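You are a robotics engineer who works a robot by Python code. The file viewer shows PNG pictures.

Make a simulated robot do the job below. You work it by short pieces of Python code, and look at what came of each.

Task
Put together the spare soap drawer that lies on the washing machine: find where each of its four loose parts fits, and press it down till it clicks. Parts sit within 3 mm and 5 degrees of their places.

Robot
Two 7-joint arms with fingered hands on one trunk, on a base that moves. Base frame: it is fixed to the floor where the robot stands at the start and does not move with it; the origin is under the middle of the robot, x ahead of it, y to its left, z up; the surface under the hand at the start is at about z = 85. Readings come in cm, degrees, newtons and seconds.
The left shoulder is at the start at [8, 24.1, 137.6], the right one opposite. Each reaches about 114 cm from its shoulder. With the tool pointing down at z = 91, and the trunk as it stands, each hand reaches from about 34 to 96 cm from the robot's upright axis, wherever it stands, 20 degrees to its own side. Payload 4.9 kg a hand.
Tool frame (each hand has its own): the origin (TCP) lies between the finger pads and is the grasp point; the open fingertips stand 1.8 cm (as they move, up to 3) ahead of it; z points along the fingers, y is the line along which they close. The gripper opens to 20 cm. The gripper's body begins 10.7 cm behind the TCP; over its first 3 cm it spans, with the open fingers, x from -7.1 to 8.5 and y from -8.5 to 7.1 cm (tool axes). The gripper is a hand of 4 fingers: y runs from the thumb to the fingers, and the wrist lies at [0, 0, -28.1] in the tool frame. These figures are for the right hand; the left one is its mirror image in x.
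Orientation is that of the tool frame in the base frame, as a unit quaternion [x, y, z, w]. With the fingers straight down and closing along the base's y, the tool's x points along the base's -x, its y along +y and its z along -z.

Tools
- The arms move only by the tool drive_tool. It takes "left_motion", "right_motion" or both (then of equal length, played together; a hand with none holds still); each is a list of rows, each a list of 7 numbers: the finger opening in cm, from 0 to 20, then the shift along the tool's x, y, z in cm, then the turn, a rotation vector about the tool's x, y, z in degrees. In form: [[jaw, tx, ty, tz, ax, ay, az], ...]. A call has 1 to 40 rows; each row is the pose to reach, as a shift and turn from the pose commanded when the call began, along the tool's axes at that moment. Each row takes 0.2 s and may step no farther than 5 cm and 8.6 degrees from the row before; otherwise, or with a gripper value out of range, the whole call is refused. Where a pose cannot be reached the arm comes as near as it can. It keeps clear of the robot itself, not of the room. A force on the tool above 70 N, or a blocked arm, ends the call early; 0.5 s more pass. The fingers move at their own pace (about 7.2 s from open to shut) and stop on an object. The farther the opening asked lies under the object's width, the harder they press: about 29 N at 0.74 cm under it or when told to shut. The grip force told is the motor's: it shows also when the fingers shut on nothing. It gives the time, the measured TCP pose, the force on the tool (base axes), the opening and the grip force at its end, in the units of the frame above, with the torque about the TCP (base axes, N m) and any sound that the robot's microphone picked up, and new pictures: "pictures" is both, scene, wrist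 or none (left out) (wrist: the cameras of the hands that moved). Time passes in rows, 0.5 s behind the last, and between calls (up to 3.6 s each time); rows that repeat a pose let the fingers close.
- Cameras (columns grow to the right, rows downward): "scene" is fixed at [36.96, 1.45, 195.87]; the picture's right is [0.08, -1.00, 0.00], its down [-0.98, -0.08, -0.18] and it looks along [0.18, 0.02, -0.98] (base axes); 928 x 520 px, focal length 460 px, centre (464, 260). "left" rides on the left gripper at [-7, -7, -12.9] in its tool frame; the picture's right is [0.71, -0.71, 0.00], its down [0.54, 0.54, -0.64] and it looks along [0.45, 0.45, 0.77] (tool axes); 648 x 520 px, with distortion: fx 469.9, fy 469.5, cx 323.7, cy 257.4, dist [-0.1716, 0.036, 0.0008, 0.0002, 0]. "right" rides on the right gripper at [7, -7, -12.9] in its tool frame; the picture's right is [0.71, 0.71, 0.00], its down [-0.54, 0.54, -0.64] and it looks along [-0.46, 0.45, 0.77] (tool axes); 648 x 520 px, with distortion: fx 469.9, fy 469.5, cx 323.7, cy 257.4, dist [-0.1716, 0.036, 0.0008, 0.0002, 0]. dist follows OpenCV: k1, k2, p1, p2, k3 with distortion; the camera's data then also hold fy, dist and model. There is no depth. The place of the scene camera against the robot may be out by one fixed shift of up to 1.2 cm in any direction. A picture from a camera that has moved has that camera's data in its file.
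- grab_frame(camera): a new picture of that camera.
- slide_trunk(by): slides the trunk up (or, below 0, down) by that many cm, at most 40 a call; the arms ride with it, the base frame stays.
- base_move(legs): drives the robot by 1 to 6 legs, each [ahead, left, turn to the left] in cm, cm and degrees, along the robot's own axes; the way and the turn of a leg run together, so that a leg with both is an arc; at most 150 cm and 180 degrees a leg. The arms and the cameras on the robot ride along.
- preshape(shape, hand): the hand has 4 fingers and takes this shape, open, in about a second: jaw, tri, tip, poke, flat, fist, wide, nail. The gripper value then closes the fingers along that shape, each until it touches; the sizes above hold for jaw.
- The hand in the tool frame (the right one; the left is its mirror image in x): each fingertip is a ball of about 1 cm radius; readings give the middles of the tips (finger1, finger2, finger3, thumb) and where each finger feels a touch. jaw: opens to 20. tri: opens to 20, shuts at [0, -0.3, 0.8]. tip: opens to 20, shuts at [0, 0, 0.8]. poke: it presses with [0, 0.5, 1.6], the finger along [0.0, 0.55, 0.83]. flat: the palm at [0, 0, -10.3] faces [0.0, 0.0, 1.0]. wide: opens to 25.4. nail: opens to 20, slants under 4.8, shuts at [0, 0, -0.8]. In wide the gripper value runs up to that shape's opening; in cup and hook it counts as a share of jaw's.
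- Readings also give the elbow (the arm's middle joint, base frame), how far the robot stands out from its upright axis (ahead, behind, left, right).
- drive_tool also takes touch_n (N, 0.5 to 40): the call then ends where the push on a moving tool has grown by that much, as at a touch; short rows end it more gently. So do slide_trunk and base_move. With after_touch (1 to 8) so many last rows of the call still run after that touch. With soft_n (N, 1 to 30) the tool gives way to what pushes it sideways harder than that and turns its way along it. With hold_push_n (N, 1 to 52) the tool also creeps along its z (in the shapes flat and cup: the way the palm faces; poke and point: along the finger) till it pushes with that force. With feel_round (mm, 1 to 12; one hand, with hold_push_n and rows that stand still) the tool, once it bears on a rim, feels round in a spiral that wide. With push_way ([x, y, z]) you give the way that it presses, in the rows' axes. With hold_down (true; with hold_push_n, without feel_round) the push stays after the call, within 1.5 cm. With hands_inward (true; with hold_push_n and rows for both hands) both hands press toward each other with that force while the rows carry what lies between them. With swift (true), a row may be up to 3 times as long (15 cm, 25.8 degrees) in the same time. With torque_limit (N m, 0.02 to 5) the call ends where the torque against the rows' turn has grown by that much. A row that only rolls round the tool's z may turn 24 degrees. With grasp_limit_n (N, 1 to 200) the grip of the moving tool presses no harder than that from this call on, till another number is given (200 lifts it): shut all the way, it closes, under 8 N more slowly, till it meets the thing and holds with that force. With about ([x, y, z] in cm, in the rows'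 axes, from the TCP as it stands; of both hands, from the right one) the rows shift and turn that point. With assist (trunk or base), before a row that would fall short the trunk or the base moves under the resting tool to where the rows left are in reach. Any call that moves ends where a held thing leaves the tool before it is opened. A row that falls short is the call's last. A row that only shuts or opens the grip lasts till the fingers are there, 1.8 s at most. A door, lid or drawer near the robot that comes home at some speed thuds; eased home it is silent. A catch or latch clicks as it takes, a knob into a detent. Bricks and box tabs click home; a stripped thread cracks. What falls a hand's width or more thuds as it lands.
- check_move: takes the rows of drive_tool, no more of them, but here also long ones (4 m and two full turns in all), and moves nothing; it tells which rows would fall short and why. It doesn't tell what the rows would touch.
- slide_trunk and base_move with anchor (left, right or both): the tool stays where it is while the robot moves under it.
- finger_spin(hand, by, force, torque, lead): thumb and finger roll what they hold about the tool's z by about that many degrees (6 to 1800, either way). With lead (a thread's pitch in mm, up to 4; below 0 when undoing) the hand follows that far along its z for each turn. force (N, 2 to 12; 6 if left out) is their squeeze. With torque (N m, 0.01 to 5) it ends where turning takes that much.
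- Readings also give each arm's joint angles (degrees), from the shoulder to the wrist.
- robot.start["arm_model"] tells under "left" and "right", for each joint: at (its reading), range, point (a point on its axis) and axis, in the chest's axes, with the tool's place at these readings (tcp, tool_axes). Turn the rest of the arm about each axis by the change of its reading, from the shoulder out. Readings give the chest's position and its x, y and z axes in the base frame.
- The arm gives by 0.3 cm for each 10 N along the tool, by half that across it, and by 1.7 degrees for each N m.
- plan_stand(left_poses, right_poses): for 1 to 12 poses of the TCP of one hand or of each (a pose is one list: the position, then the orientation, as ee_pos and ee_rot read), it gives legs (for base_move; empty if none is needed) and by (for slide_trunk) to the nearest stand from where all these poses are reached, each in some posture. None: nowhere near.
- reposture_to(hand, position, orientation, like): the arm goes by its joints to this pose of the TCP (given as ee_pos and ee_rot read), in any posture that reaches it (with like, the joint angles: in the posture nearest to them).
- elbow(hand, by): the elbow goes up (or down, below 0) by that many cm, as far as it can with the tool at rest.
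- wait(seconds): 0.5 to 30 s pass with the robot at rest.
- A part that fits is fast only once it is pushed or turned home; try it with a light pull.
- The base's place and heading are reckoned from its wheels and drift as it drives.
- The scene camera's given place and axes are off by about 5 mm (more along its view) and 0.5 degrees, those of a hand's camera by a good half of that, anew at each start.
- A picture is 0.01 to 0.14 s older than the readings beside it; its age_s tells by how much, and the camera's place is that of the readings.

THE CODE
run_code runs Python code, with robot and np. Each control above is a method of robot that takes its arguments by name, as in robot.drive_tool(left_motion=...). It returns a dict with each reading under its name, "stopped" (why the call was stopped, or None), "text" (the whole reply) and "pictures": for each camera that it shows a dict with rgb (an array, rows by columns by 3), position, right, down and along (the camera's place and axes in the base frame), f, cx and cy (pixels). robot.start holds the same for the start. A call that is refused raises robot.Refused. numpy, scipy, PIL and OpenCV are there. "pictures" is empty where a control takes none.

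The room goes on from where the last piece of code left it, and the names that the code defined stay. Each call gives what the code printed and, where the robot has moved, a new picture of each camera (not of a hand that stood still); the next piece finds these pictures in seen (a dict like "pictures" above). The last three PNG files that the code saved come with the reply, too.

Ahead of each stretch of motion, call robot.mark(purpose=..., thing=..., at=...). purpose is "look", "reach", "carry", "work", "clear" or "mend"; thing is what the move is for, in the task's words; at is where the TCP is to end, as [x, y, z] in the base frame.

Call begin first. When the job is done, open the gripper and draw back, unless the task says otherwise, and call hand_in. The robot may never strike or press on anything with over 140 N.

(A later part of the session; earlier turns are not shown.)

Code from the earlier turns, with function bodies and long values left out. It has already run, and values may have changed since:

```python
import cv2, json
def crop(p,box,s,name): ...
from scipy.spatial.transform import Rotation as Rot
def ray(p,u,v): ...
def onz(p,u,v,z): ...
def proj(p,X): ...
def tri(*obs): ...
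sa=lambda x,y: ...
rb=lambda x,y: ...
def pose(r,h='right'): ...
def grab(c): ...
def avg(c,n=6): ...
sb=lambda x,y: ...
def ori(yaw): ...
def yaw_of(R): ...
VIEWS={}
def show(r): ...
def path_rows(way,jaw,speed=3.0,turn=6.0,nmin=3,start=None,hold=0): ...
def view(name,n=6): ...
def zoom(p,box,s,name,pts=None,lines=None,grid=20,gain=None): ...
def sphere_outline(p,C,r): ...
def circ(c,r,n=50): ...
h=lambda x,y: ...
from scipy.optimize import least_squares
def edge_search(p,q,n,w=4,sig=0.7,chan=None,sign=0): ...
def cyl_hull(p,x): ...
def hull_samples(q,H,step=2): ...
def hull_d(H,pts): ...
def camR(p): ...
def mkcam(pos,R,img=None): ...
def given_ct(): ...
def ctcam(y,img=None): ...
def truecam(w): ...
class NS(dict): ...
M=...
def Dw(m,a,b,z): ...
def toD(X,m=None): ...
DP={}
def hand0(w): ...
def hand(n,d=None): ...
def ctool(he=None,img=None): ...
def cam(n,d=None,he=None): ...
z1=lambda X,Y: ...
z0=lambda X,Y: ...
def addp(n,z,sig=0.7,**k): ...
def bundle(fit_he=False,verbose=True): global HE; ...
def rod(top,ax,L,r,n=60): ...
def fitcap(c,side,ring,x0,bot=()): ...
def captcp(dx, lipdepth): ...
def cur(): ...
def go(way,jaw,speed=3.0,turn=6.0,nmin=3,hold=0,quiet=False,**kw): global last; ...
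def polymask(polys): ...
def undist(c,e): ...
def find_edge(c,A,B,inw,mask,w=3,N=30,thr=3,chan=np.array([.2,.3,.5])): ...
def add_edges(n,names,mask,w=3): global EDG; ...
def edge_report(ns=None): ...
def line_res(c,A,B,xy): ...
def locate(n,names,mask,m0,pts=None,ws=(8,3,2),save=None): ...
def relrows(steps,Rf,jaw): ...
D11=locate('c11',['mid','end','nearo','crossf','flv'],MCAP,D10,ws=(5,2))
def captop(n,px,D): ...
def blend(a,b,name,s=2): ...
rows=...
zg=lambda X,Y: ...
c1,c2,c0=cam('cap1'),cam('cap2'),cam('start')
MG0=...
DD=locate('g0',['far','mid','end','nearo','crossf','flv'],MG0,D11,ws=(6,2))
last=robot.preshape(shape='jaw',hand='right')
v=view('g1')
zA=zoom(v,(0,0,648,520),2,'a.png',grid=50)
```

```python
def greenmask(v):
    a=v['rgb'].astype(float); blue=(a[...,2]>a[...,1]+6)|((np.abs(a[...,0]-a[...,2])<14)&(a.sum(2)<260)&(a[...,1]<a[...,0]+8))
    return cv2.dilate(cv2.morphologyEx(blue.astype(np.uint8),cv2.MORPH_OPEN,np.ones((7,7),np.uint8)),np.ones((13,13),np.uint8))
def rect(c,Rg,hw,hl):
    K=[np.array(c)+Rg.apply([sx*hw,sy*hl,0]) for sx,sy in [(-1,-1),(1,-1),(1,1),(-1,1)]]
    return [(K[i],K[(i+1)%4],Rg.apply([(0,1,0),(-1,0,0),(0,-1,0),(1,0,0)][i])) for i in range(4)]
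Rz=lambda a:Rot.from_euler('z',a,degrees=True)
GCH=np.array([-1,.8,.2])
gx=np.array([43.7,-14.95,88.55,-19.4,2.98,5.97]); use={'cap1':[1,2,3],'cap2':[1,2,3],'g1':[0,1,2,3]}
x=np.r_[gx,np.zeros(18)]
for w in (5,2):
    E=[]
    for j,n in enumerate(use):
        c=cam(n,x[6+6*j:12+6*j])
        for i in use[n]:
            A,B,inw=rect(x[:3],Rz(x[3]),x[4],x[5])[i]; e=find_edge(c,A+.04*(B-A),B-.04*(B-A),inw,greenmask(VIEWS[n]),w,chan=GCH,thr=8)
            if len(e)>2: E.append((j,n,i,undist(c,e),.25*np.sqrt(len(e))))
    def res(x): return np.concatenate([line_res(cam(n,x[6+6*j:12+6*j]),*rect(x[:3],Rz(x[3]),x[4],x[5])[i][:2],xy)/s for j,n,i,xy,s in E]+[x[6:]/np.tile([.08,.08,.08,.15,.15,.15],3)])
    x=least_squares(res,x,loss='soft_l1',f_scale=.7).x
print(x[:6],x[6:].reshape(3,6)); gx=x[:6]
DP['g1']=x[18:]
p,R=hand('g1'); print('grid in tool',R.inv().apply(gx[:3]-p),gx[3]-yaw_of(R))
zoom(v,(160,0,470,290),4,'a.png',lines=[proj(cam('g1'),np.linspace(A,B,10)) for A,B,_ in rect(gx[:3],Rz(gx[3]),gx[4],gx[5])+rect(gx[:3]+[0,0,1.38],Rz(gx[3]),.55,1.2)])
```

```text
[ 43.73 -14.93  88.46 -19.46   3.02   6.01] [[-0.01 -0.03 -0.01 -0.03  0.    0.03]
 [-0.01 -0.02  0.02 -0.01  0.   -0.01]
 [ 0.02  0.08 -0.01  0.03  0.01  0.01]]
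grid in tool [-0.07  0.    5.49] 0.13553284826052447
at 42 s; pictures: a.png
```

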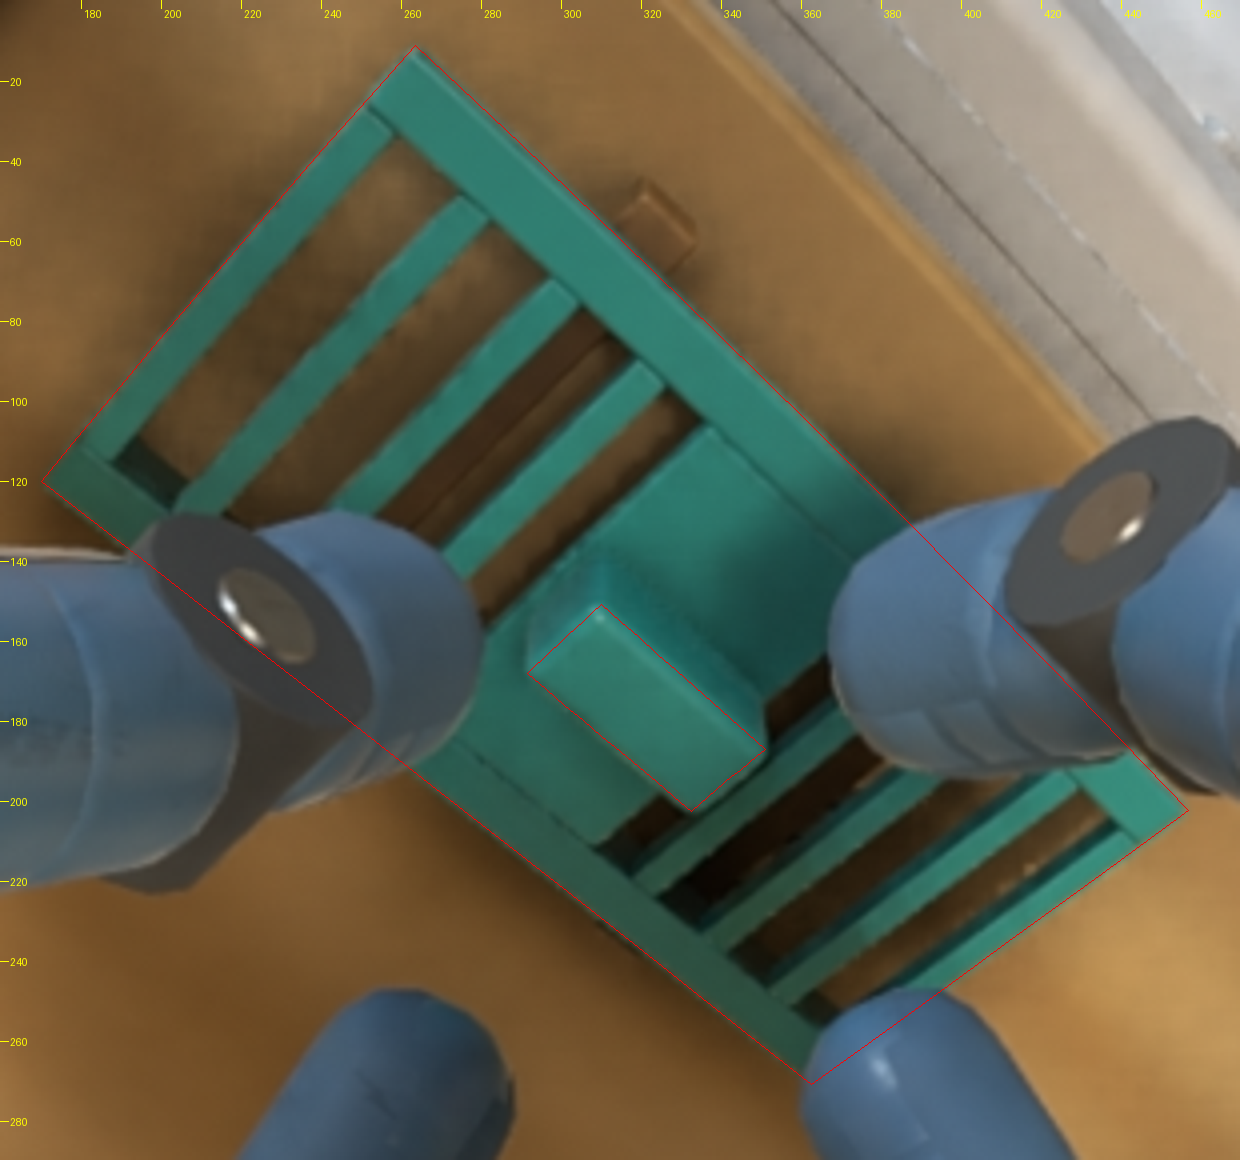

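```python
rows=[[3.6,-.07*s,0,3.6*s,0,0,-.13*s] for s in (.15,.4,.65,.85,.96,1)]
rows+=[[0]+rows[-1][1:]]*3
last=robot.drive_tool(right_motion=rows,grasp_limit_n=10); show(last)
v=view('g2'); zA=zoom(v,(130,30,530,340),3,'a.png',grid=50)
```

```text
t 46.9 stop None 
pos [ 43.77 -14.99  90.46] yaw -19.58 zax [-0.0063, -0.001, -1.0] F [1.0, -1.7, 4.1] T [-0.04, -0.03, -0.01] w 3.03 gf 9.3
tips [[0.82, -0.11, 0.5], [-0.01, 2.35, 0.69], [-1.92, -0.08, 0.49], [0.03, -2.61, 0.7]] q [55.4, 67.4, -110.1, 134.2, 60.3, -92.3, 11.9] elb [34.21, -55.29, 119.27]
  | right_mean force: [0.19, -0.23, 1.23]
  | right_touch: [[-0.02, -0.08, 0.47], [-0.46, 2.05, 1.71], [-1.29, 0.07, 0.75], [0.36, -2.67, 1.74]]
  | right joints allow a turn about the tool's z of: [170.0, -210.0]
at 47 s; pictures: scene, right, a.png
```

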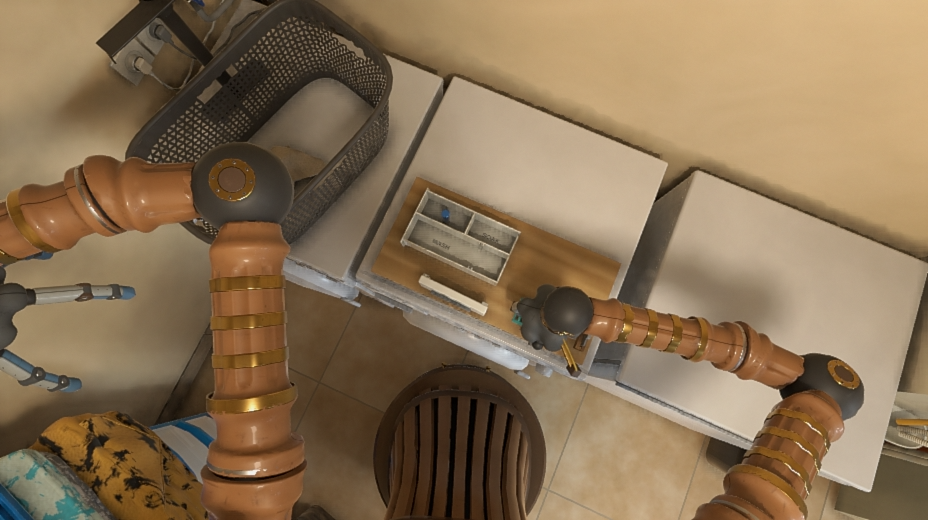

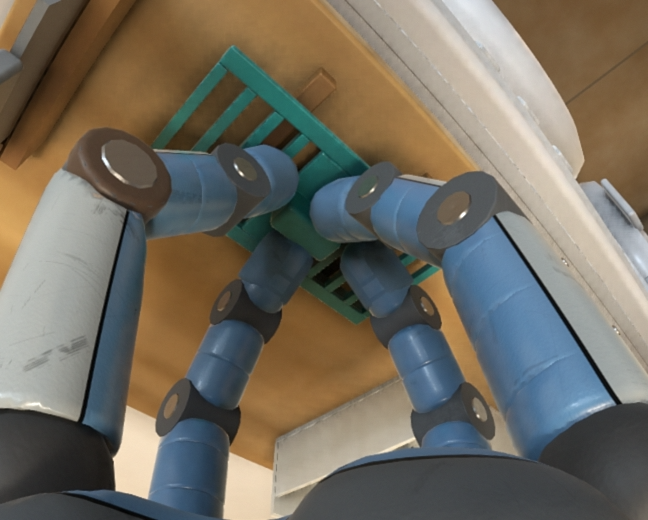

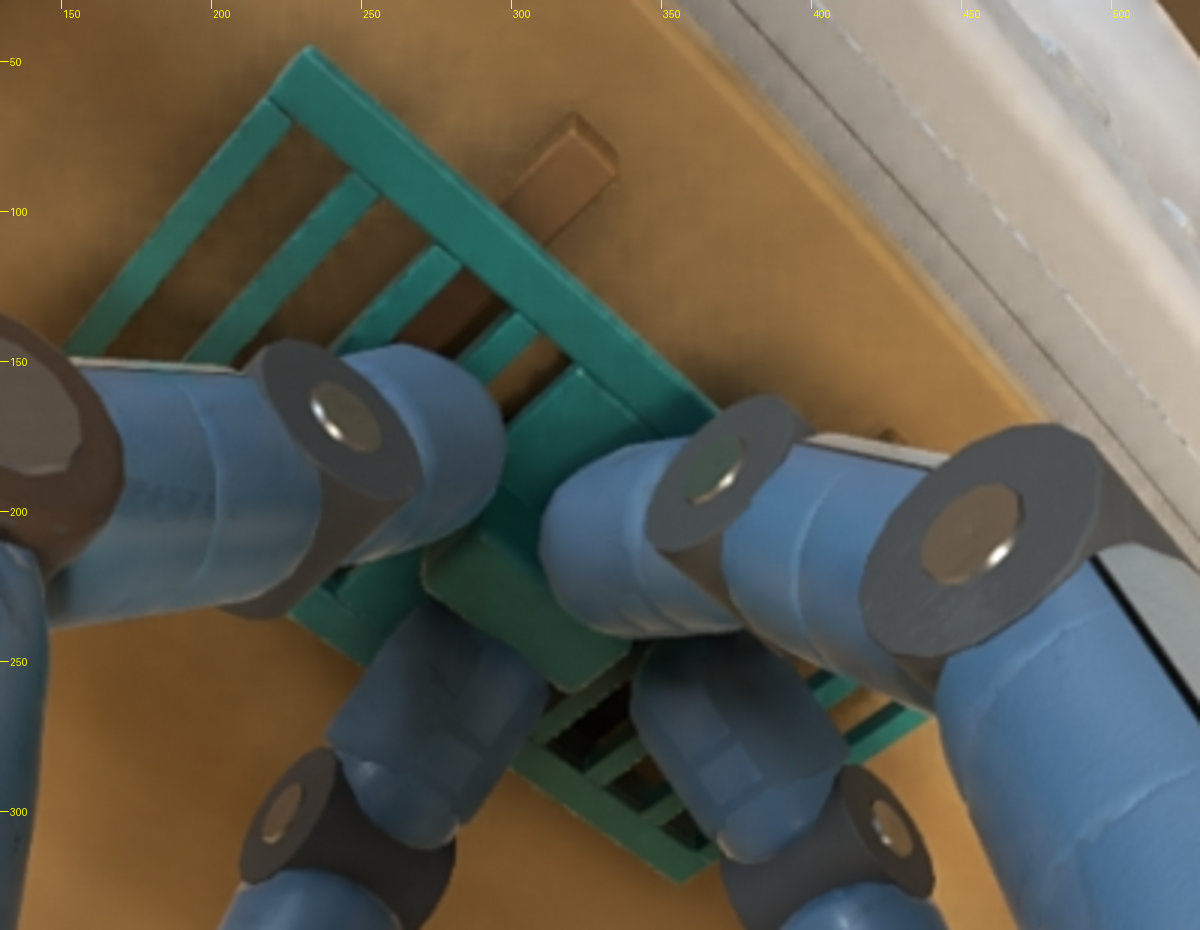

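```python
FLIP=Rot.from_euler('y',180,degrees=True)
def gpose(x): return x[:3],Rot.from_rotvec(x[3:6],degrees=True)*FLIP
def fit_grid(n,x,ws=(6,3,2),pts=None,save=None,tiltsig=10):
    c=ctool(img=VIEWS[n]); mk=greenmask(VIEWS[n])|GM
    x=np.array(x,float)
    if pts:
        x=least_squares(lambda x:np.concatenate([proj(c,gpose(x)[0]+gpose(x)[1].apply(k))[0]-q for k,q in pts]+[x[3:5]/10]),x).x; ws=(3,2)
    for w in ws:
        E=[];px=[]
        for i,(A,B,inw) in enumerate(rect(*gpose(x),gx[4],gx[5])):
            e=find_edge(c,A+.02*(B-A),B-.02*(B-A),inw,mk,w,N=60,chan=GCH,thr=6)
            if len(e)>1: E.append((i,undist(c,e),.25*np.sqrt(len(e)+3))); px+=list(e)
        res=lambda x:np.concatenate([line_res(c,*rect(*gpose(x),gx[4],gx[5])[i][:2],xy)/s for i,xy,s in E]+[x[3:5]/tiltsig])
        f=least_squares(res,x,loss='soft_l1',f_scale=.7); x=f.x
    print('grid in tool',x,'sd',np.sqrt(np.diag(np.linalg.inv(f.jac.T@f.jac))),[(i,len(xy),round(float(np.abs(line_res(c,*rect(*gpose(x),gx[4],gx[5])[i][:2],xy)).mean()),2)) for i,xy,s in E])
    if save: zoom(VIEWS[n],(110,20,530,350),3,save,grid=50,pts=px,lines=[proj(c,np.linspace(A,B,10)) for A,B,_ in rect(*gpose(x),gx[4],gx[5])+rect(x[:3]+gpose(x)[1].apply([0,0,1.38]),gpose(x)[1],.55,1.2)])
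    return x
GM=polymask([[(0,300),(60,170),(90,128),(160,148),(220,145),(280,145),(298,185),(225,235),(145,238),(125,420),(0,420)],[(312,205),(335,178),(380,162),(440,180),(490,172),(648,400),(648,520),(540,460),(438,265),(375,240),(325,238)],[(345,250),(380,240),(410,282),(440,320),(495,420),(415,430),(372,310)],[(270,232),(312,258),(280,315),(235,420),(160,420),(212,305)]])
GX=fit_grid('g2',[-.6,0,1.9,0,0,0],pts=[((-3.02,-6.01,0),zA(310,43)),((3.02,6.01,0),zA(679,884)),((.55,1.2,1.38),zA(568,696)),((.55,-1.2,1.38),zA(417,580))],save='a.png')
```

```text
grid in tool [-0.66 -0.18  1.95  0.07 -0.32 -0.53] sd [0.03 0.01 0.08 0.61 0.38 0.18] [(0, 45, 0.26), (1, 19, 0.07), (2, 11, 0.18), (3, 29, 0.08)]
at 47 s; pictures: a.png
```

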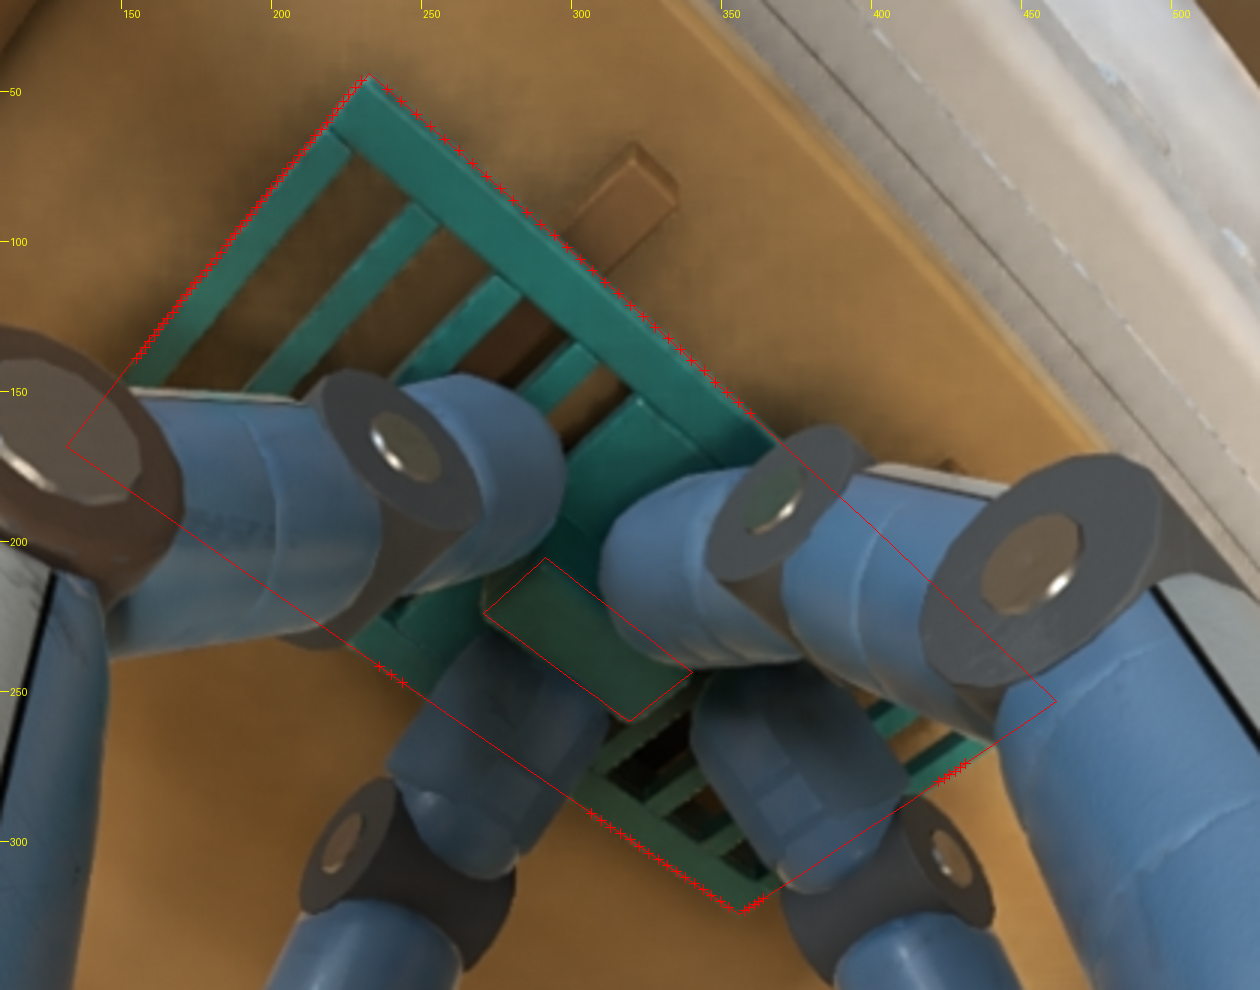

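```python
gt=Dw(DD,(M.W-M.t+M.am+M.t/2)/2,(-M.te+M.bc+M.t/2)/2,M.zt); print(gt)
robot.mark(purpose='carry',thing='green grid of the soap drawer',at=list(gt+[-.6,.3,2.2]))
rows=[[0,0,0,-z_,0,0,0] for z_ in (.2,.6,1.1,1.6,1.8)]
last=robot.drive_tool(right_motion=rows); show(last)
v=view('g3'); GX=fit_grid('g3',GX,save='a.png')
```

```text
[66.91  8.35 92.25]
t 48.2 stop None 
pos [ 43.83 -14.95  92.13] yaw -19.58 zax [-0.0063, -0.001, -1.0] F [-0.5, -0.3, 0.1] T [0.03, 0.02, -0.03] w 3.1 gf 9.5
tips [[0.79, -0.06, 0.49], [-0.07, 2.37, 0.65], [-2.0, -0.04, 0.64], [0.03, -2.61, 0.7]] q [55.2, 68.2, -108.0, 135.4, 62.3, -93.5, 12.4] elb [34.66, -55.61, 119.83]
  | right_touch: [[0.0, 0.04, 0.55], [-0.4, 2.04, 1.75], [-1.21, 0.02, 0.7], [0.38, -2.8, 1.78]]
  | right joints allow a turn about the tool's z of: [170.0, -210.0]
grid in tool [-0.66 -0.17  1.94  0.32 -0.33 -0.5 ] sd [0.03 0.01 0.08 0.6  0.37 0.18] [(0, 44, 0.22), (1, 19, 0.06), (2, 11, 0.14), (3, 29, 0.06)]
at 48 s; pictures: scene, right, a.png
```

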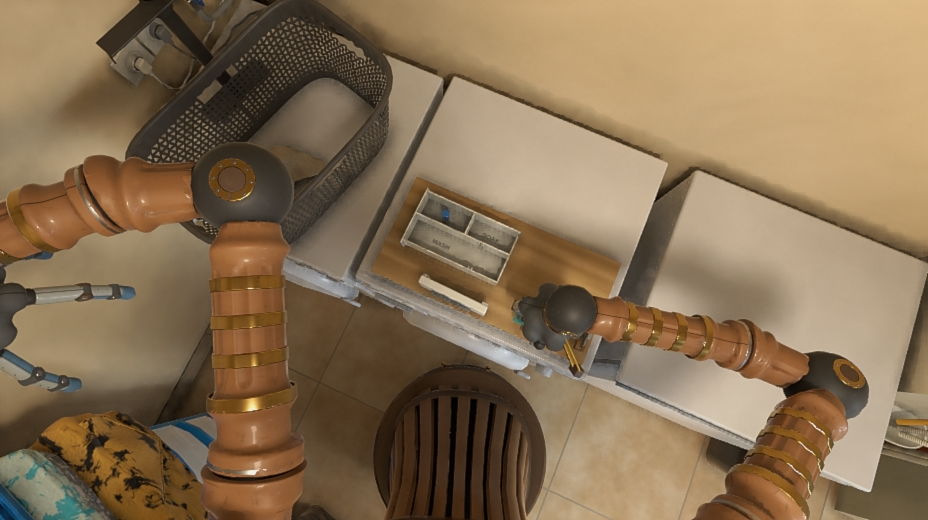

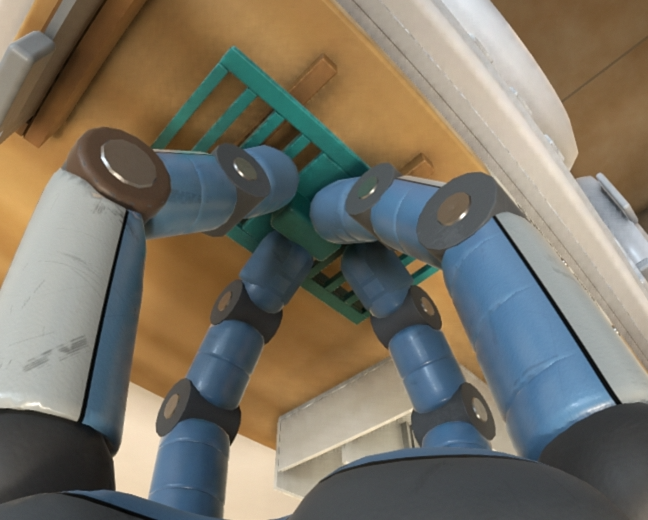

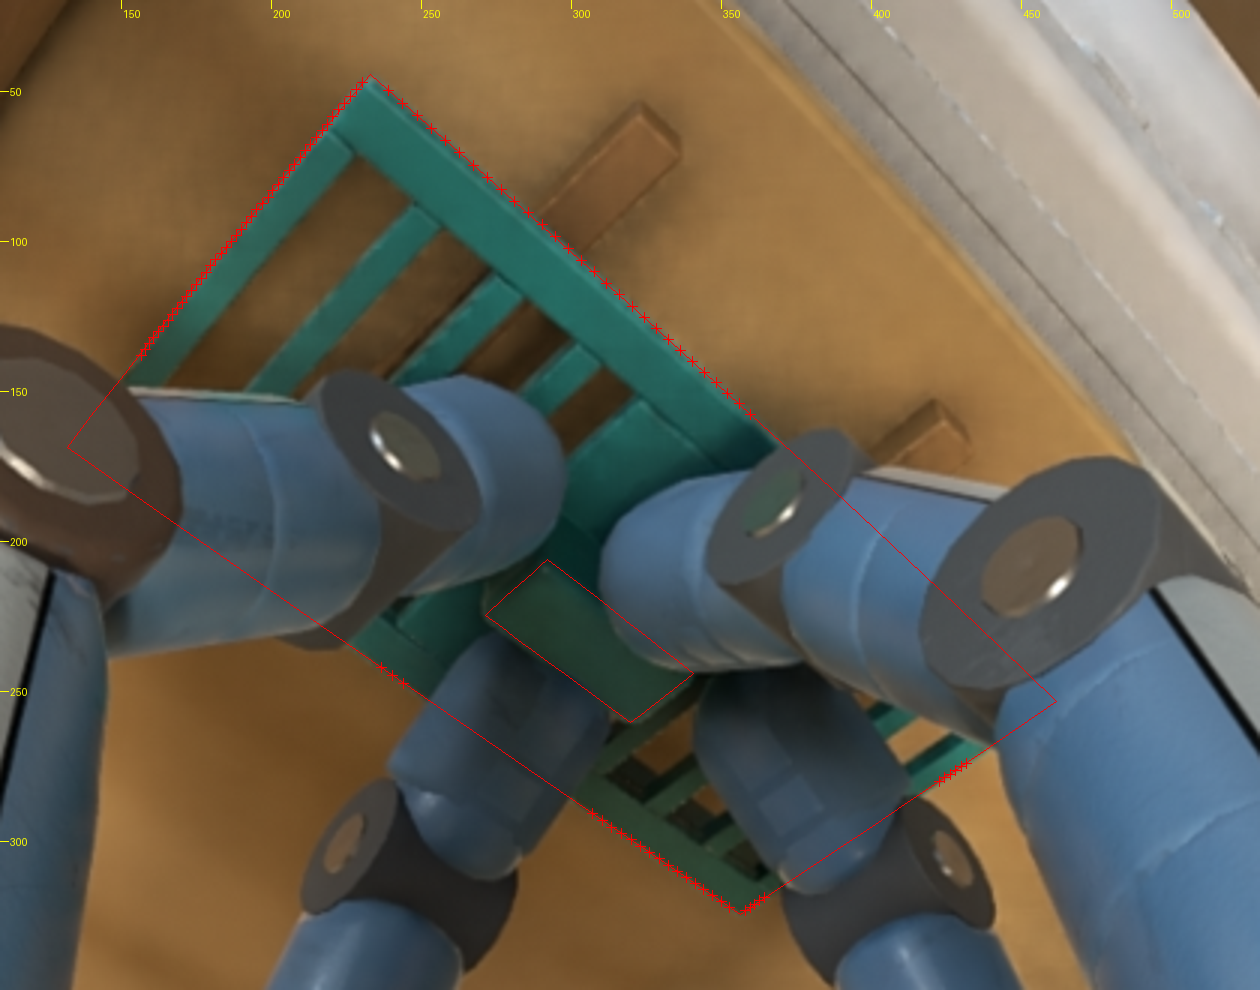

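```python
def tcp_for(part_p,part_R,goal_p,goal_R):
    R=goal_R*part_R.inv(); return np.array(goal_p)-R.apply(part_p),R
gp_,gR_=gpose(np.r_[GX[:3],0,-0.3,GX[5]])
tp,tR=tcp_for(gp_,gR_,gt+[0,0,2.3],Rz(DD.yaw)); print(tp,yaw_of(tR))
go([([46.8,-14.3,97.3],ori(-19.6)),([57.5,-4,98.3],tR),(tp,tR)],0,speed=2.6)
v=view('g4'); GX=fit_grid('g4',GX,save='a.png')
MGR=GM|polymask([[(232,43),(462,255),(356,325),(132,168)]])
D4=locate('g4',['far','mid','end','nearo','neari','flv'],MGR,DD,ws=(5,2),save='b.png')
```

```text
[66.36  8.74 96.5 ] -20.933892789731544
t 53.0 stop None 
pos [66.18  8.74 96.65] yaw -20.73 zax [0.0011, 0.0059, -1.0] F [0.0, 0.6, 0.8] T [0.01, -0.04, 0.03] w 3.1 gf 10.4
tips [[0.79, -0.06, 0.49], [-0.07, 2.37, 0.65], [-2.0, -0.04, 0.64], [0.03, -2.61, 0.7]] q [13.7, 72.8, -87.1, 88.6, 72.6, -91.9, 4.8] elb [50.64, -30.02, 124.6]
  | right_touch: [[0.02, 0.06, 0.48], [-0.43, 2.15, 1.64], [-1.24, -0.02, 0.73], [0.39, -2.68, 1.88]]
  | right joints allow a turn about the tool's z of: [180.0, -170.0]
grid in tool [-0.64 -0.17  1.91  0.38 -0.07 -0.49] sd [0.03 0.01 0.07 0.59 0.36 0.17] [(0, 44, 0.11), (1, 19, 0.03), (2, 9, 0.05), (3, 29, 0.07)]
drawer [ 65.94  15.46 -20.6   -0.09   0.11   0.03] far:7 0.18/0.02 mid:3 -0.36/0.57 end:9 -0.01/0.13 nearo:7 0.13/0.07 flv:26 -0.11/0.52
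at 53 s; pictures: scene, right, a.png, b.png
```

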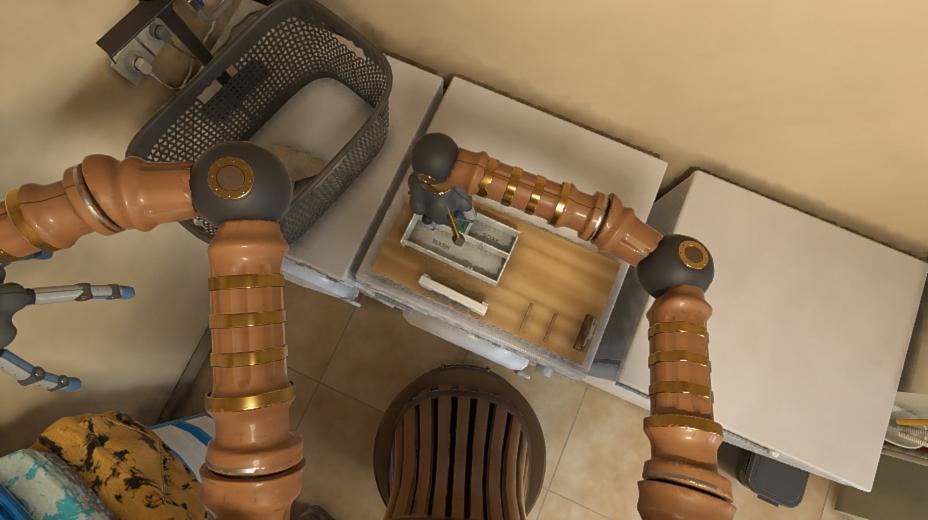

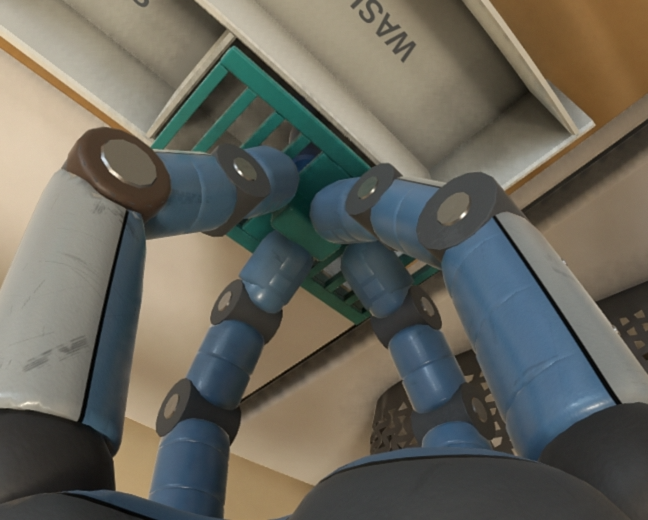

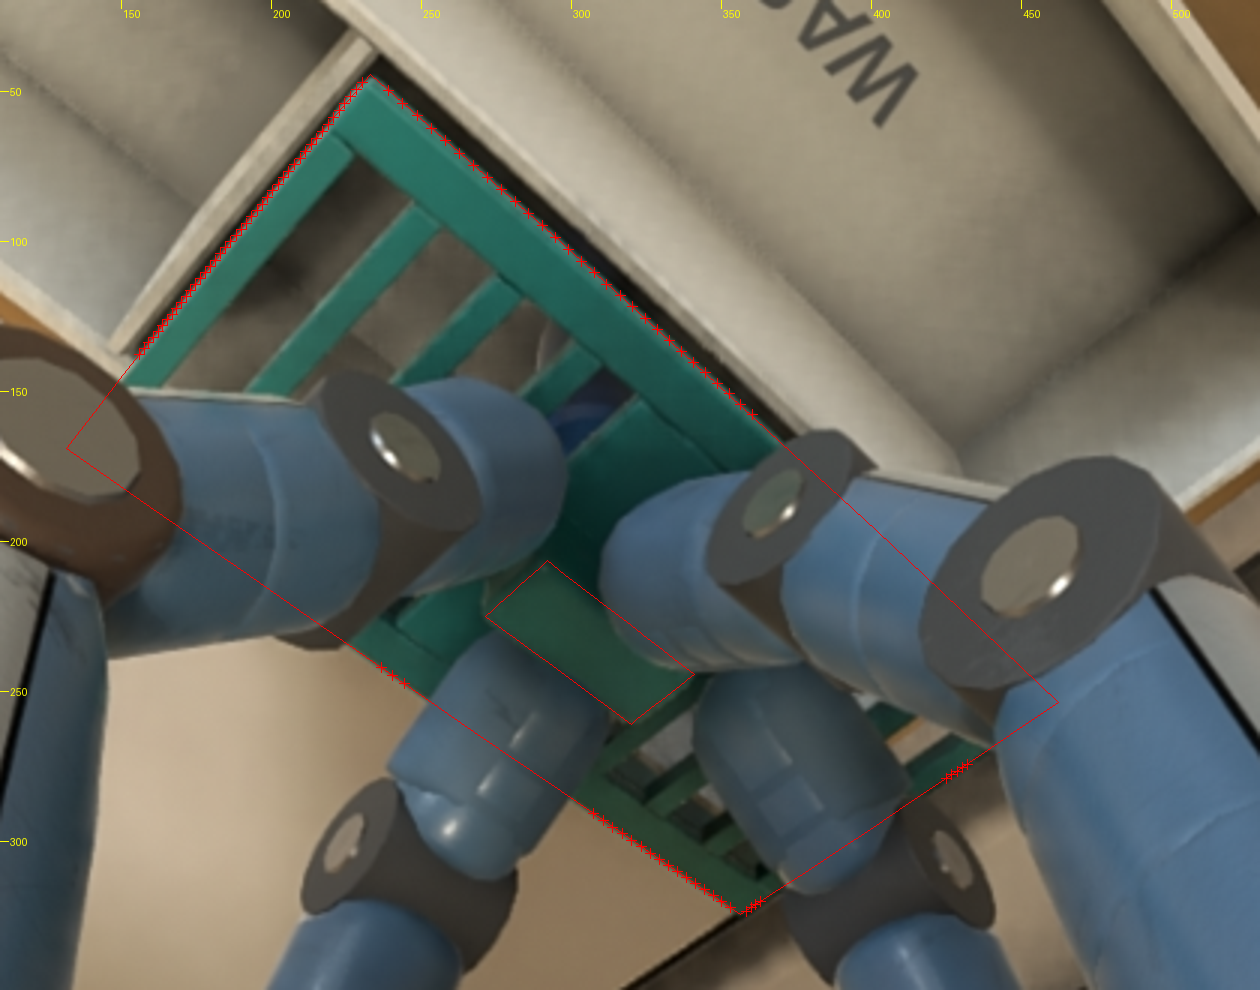

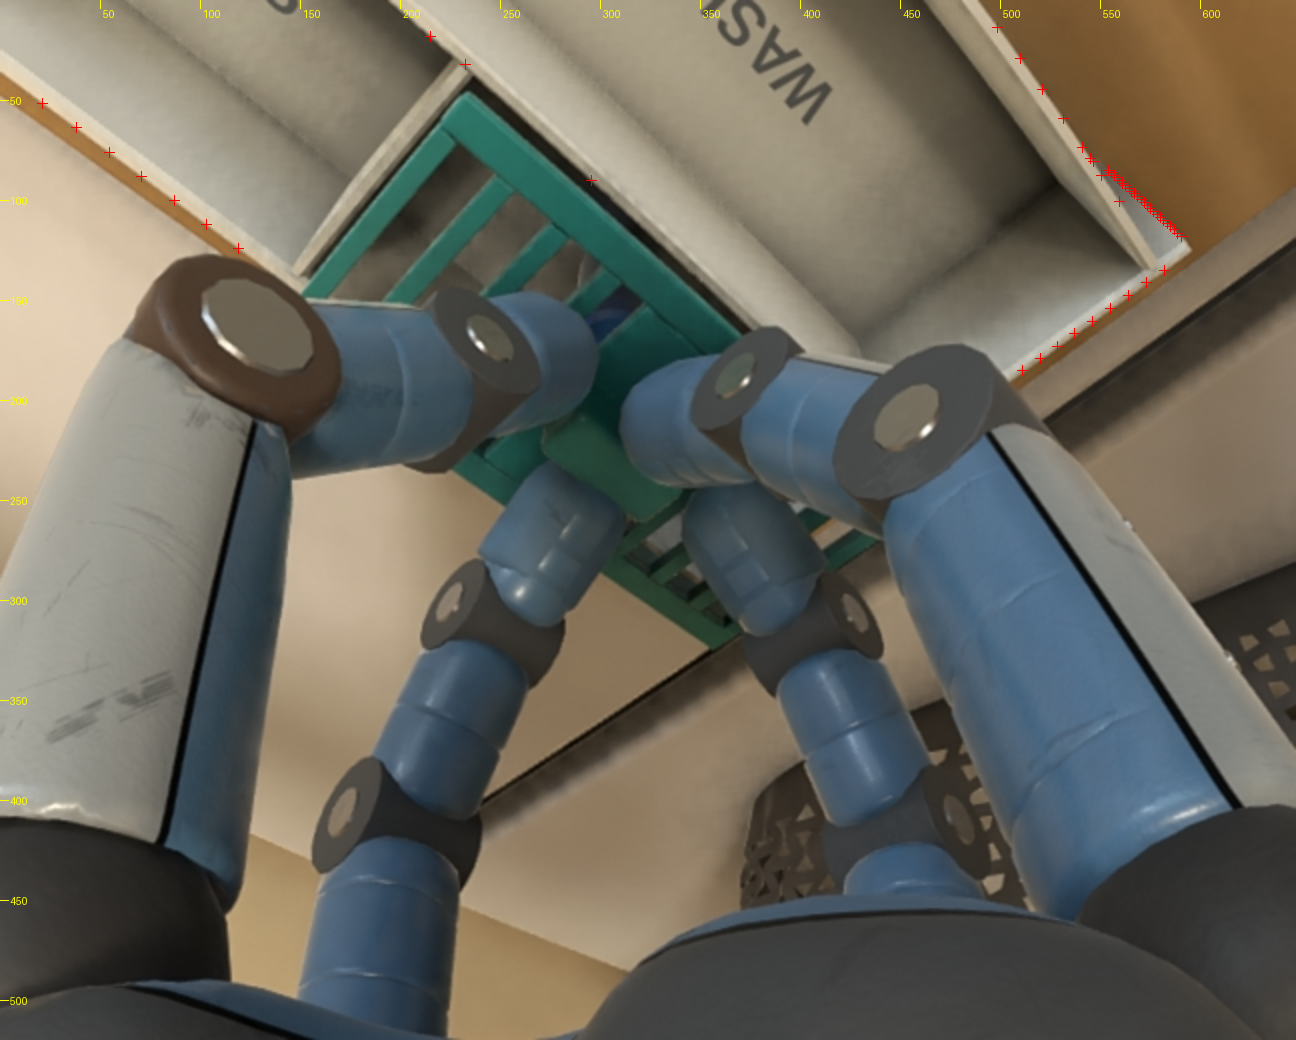

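```python
GA,GB=(M.W-M.t+M.am+M.t/2)/2,(-M.te+M.bc+M.t/2)/2
def grid_err(n,D):
    p,R=hand(n); a,b=gpose(GX); w=p+R.apply(a); print('grid rel seat',toD(w,D)-[GA,GB,M.zt],'rot',(Rz(D.yaw).inv()*R*b).as_rotvec(degrees=True))
grid_err('g4',D4)
gp_,gR_=gpose(np.r_[GX[:3],0.1,-0.1,GX[5]])
tp,tR=tcp_for(gp_,gR_,Dw(D4,GA,GB,M.zt),Rz(D4.yaw))
go([(tp+[0,0,1.8],tR),(tp+[0,0,0.3],tR)],0,speed=0.3,hold=2,touch_n=4)
v=view('g5'); GX=fit_grid('g5',GX,save='a.png')
D5=locate('g5',['far','mid','end','nearo','flv'],MGR,D4,ws=(5,2),save='b.png'); grid_err('g5',D5)
```

```text
grid rel seat [-0.25 -0.08  2.41] rot [0.07 0.06 0.37]
t 55.6 stop None 
pos [66.46  8.82 94.58] yaw -21.09 zax [-0.0007, -0.0039, -1.0] F [-0.3, 0.2, 3.0] T [0.03, 0.0, 0.02] w 3.11 gf 10.3
tips [[0.79, -0.06, 0.49], [-0.06, 2.38, 0.55], [-2.0, -0.04, 0.64], [0.03, -2.61, 0.7]] q [13.1, 71.9, -88.6, 86.8, 71.6, -90.4, 4.5] elb [50.33, -29.47, 123.92]
  | right_mean force: [-0.05, 0.06, 2.77]
  | right_touch: [[0.0, -0.03, 0.52], [-0.45, 2.04, 1.73], [-1.16, 0.02, 0.75], [0.48, -2.64, 1.87]]
  | right joints allow a turn about the tool's z of: [180.0, -170.0]
  | heard: snap
grid in tool [-0.66 -0.17  1.94  0.13  0.07 -0.55] sd [0.03 0.01 0.07 0.59 0.36 0.17] [(0, 44, 0.09), (1, 19, 0.05), (2, 10, 0.04), (3, 29, 0.02)]
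drawer [ 66.01  15.57 -20.62  -0.08   0.02  -0.02] far:4 -0.01/0.08 end:9 0.06/0.15 nearo:7 0.04/0.13 flv:28 -0.01/0.54
grid rel seat [-0.04  0.    0.33] rot [-0.31 -0.03  0.05]
at 56 s; pictures: scene, right, a.png, b.png
```

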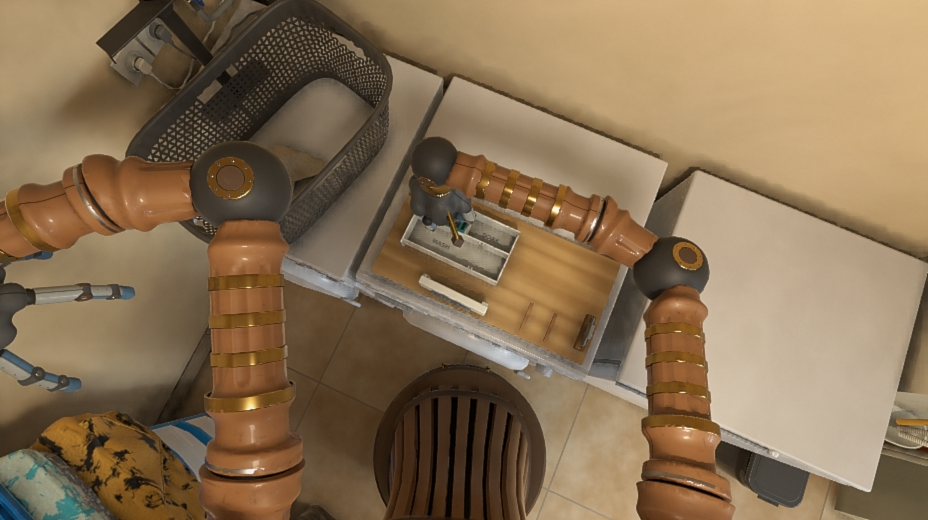

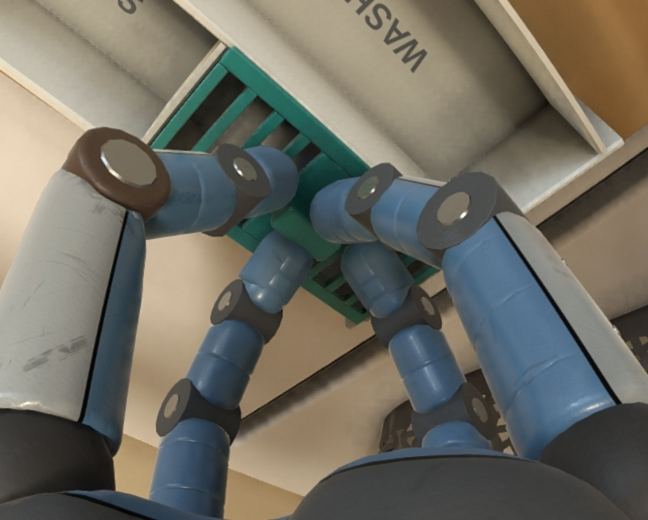

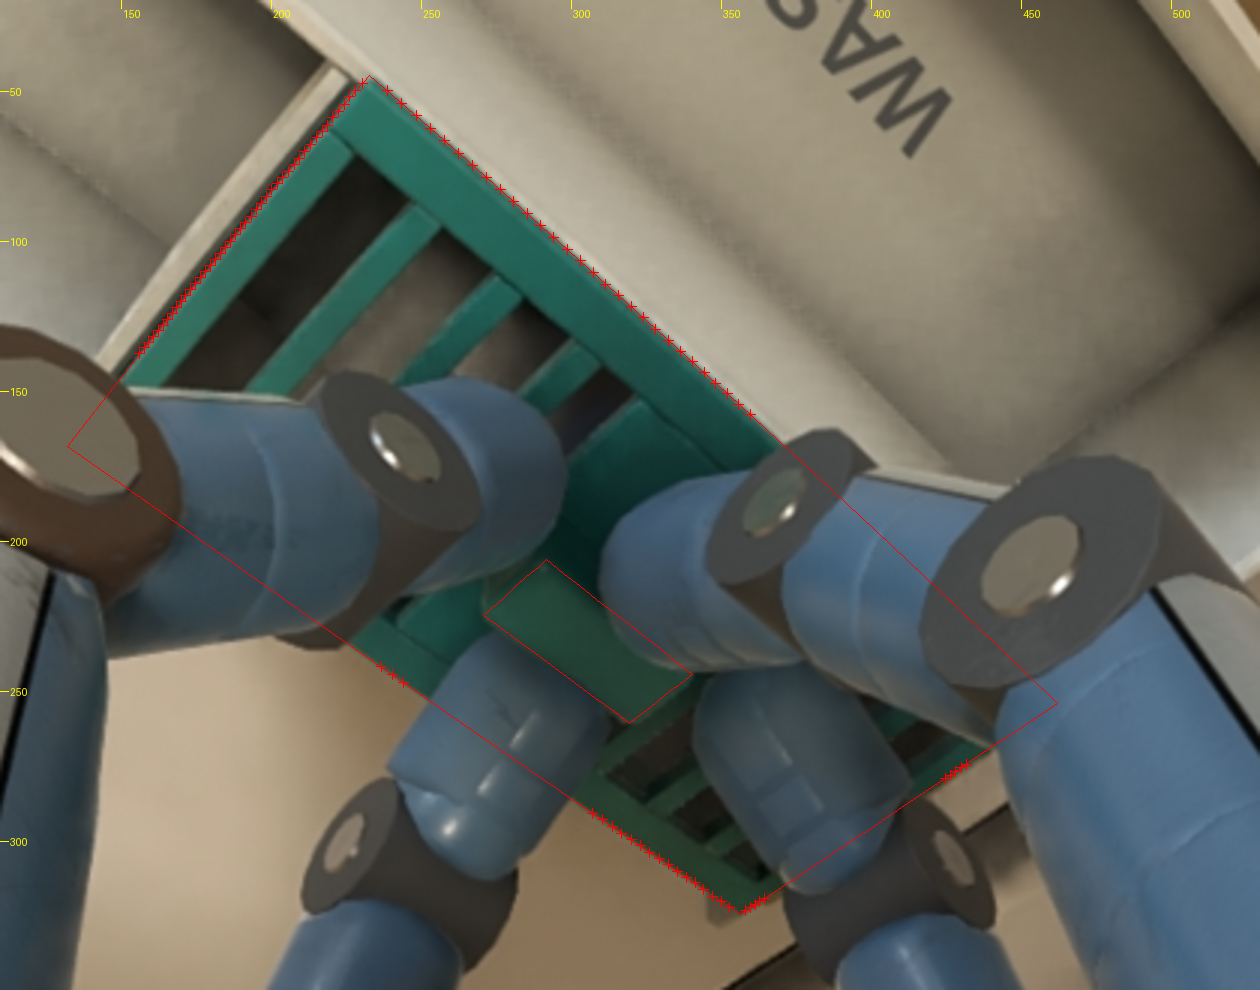

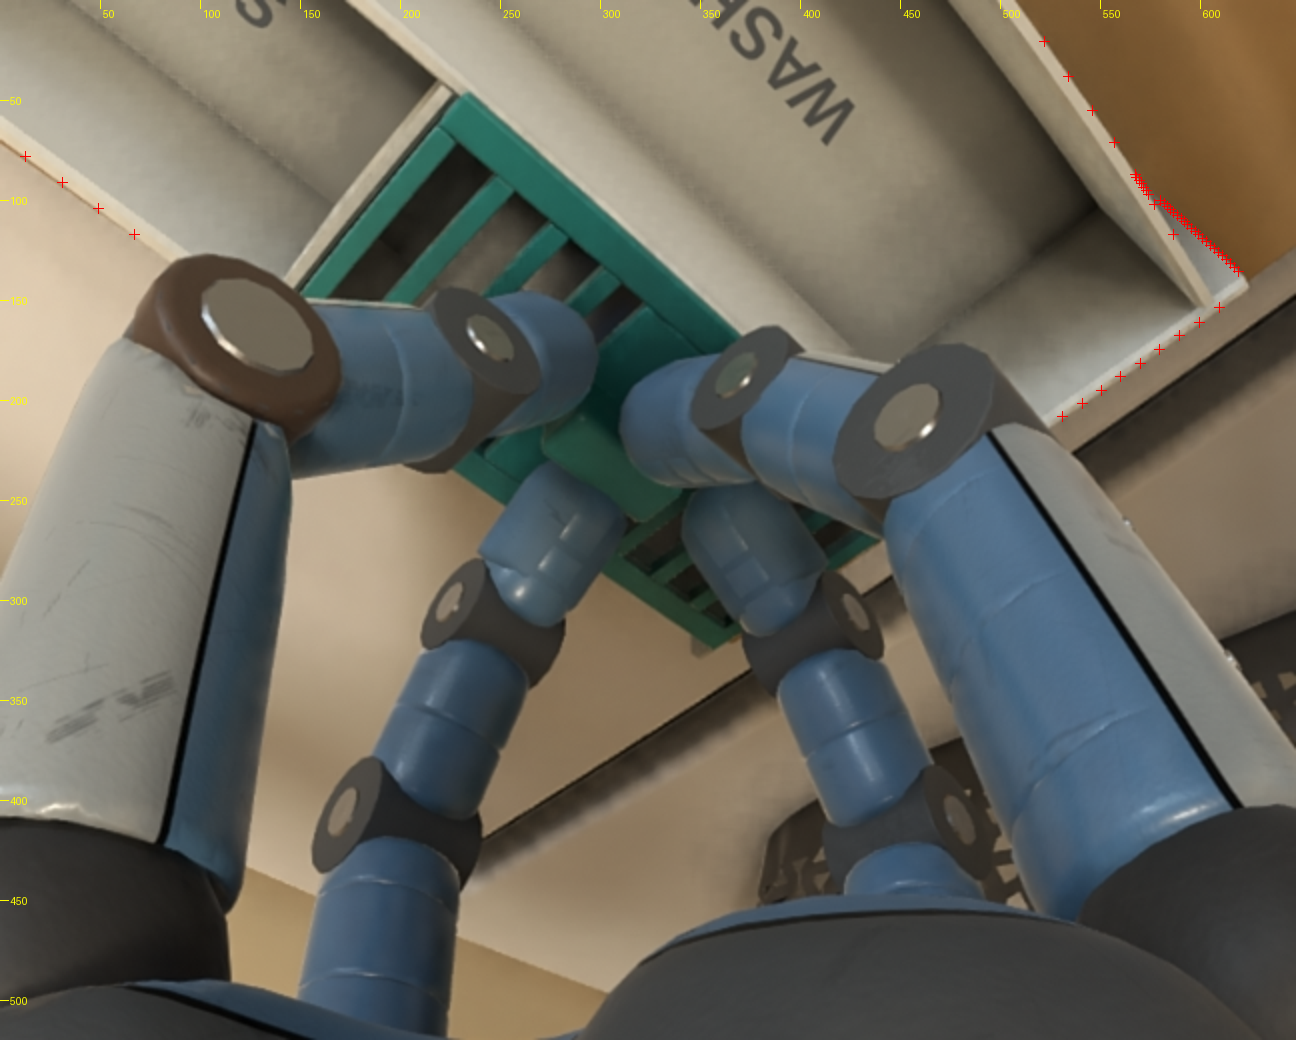

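```python
robot.mark(purpose='work',thing='green grid of the soap drawer',at=list(pose(last)[0]))
rows=[[0,0,0,z_,0,0,0] for z_ in (.15,.3,.4,.4,.4)]
last=robot.drive_tool(right_motion=rows); show(last)
va=view('g6')
rows=[[0,0,0,z_,0,0,0] for z_ in (-.3,-.6,-.85,-1.0,-1.0,-1.0,-1.0)]
last=robot.drive_tool(right_motion=rows); show(last)
v=view('g7'); blend(va,v,'a.png')
```

```text
t 56.7 stop None 
pos [66.48  8.81 94.53] yaw -21.2 zax [0.0012, -0.0043, -1.0] F [-1.3, -0.7, 11.7] T [0.0, -0.03, 0.0] w 3.1 gf 10.0
tips [[0.79, -0.06, 0.49], [-0.06, 2.38, 0.55], [-1.92, -0.03, 0.57], [0.03, -2.61, 0.7]] q [13.1, 71.9, -88.6, 86.6, 71.5, -90.3, 4.5] elb [50.33, -29.47, 123.92]
  | right_mean force: [-0.71, -0.03, 10.47]
  | right_touch: [[-0.01, -0.01, 0.55], [-0.43, 2.05, 1.75], [-1.28, 0.02, 0.85], [0.38, -2.67, 1.76]]
  | right joints allow a turn about the tool's z of: [180.0, -170.0]
t 58.2 stop None 
pos [66.45  8.9  94.91] yaw -21.2 zax [-0.0004, -0.002, -1.0] F [0.0, 0.3, -2.5] T [0.07, -0.09, 0.0] w 3.09 gf 9.9
tips [[0.79, -0.06, 0.49], [-0.06, 2.38, 0.55], [-1.96, 0.06, 0.61], [0.03, -2.61, 0.7]] q [13.1, 72.0, -88.1, 87.1, 71.6, -90.8, 4.7] elb [50.61, -29.74, 123.91]
  | right_mean force: [-0.06, -0.22, -2.48]
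  | right_touch: [[0.09, -0.01, 0.45], [-0.2, 2.11, 1.77], [-1.22, 0.08, 0.8], [0.2, -2.77, 1.8]]
  | right joints allow a turn about the tool's z of: [180.0, -170.0]
at 58 s; pictures: scene, right, a.png
```

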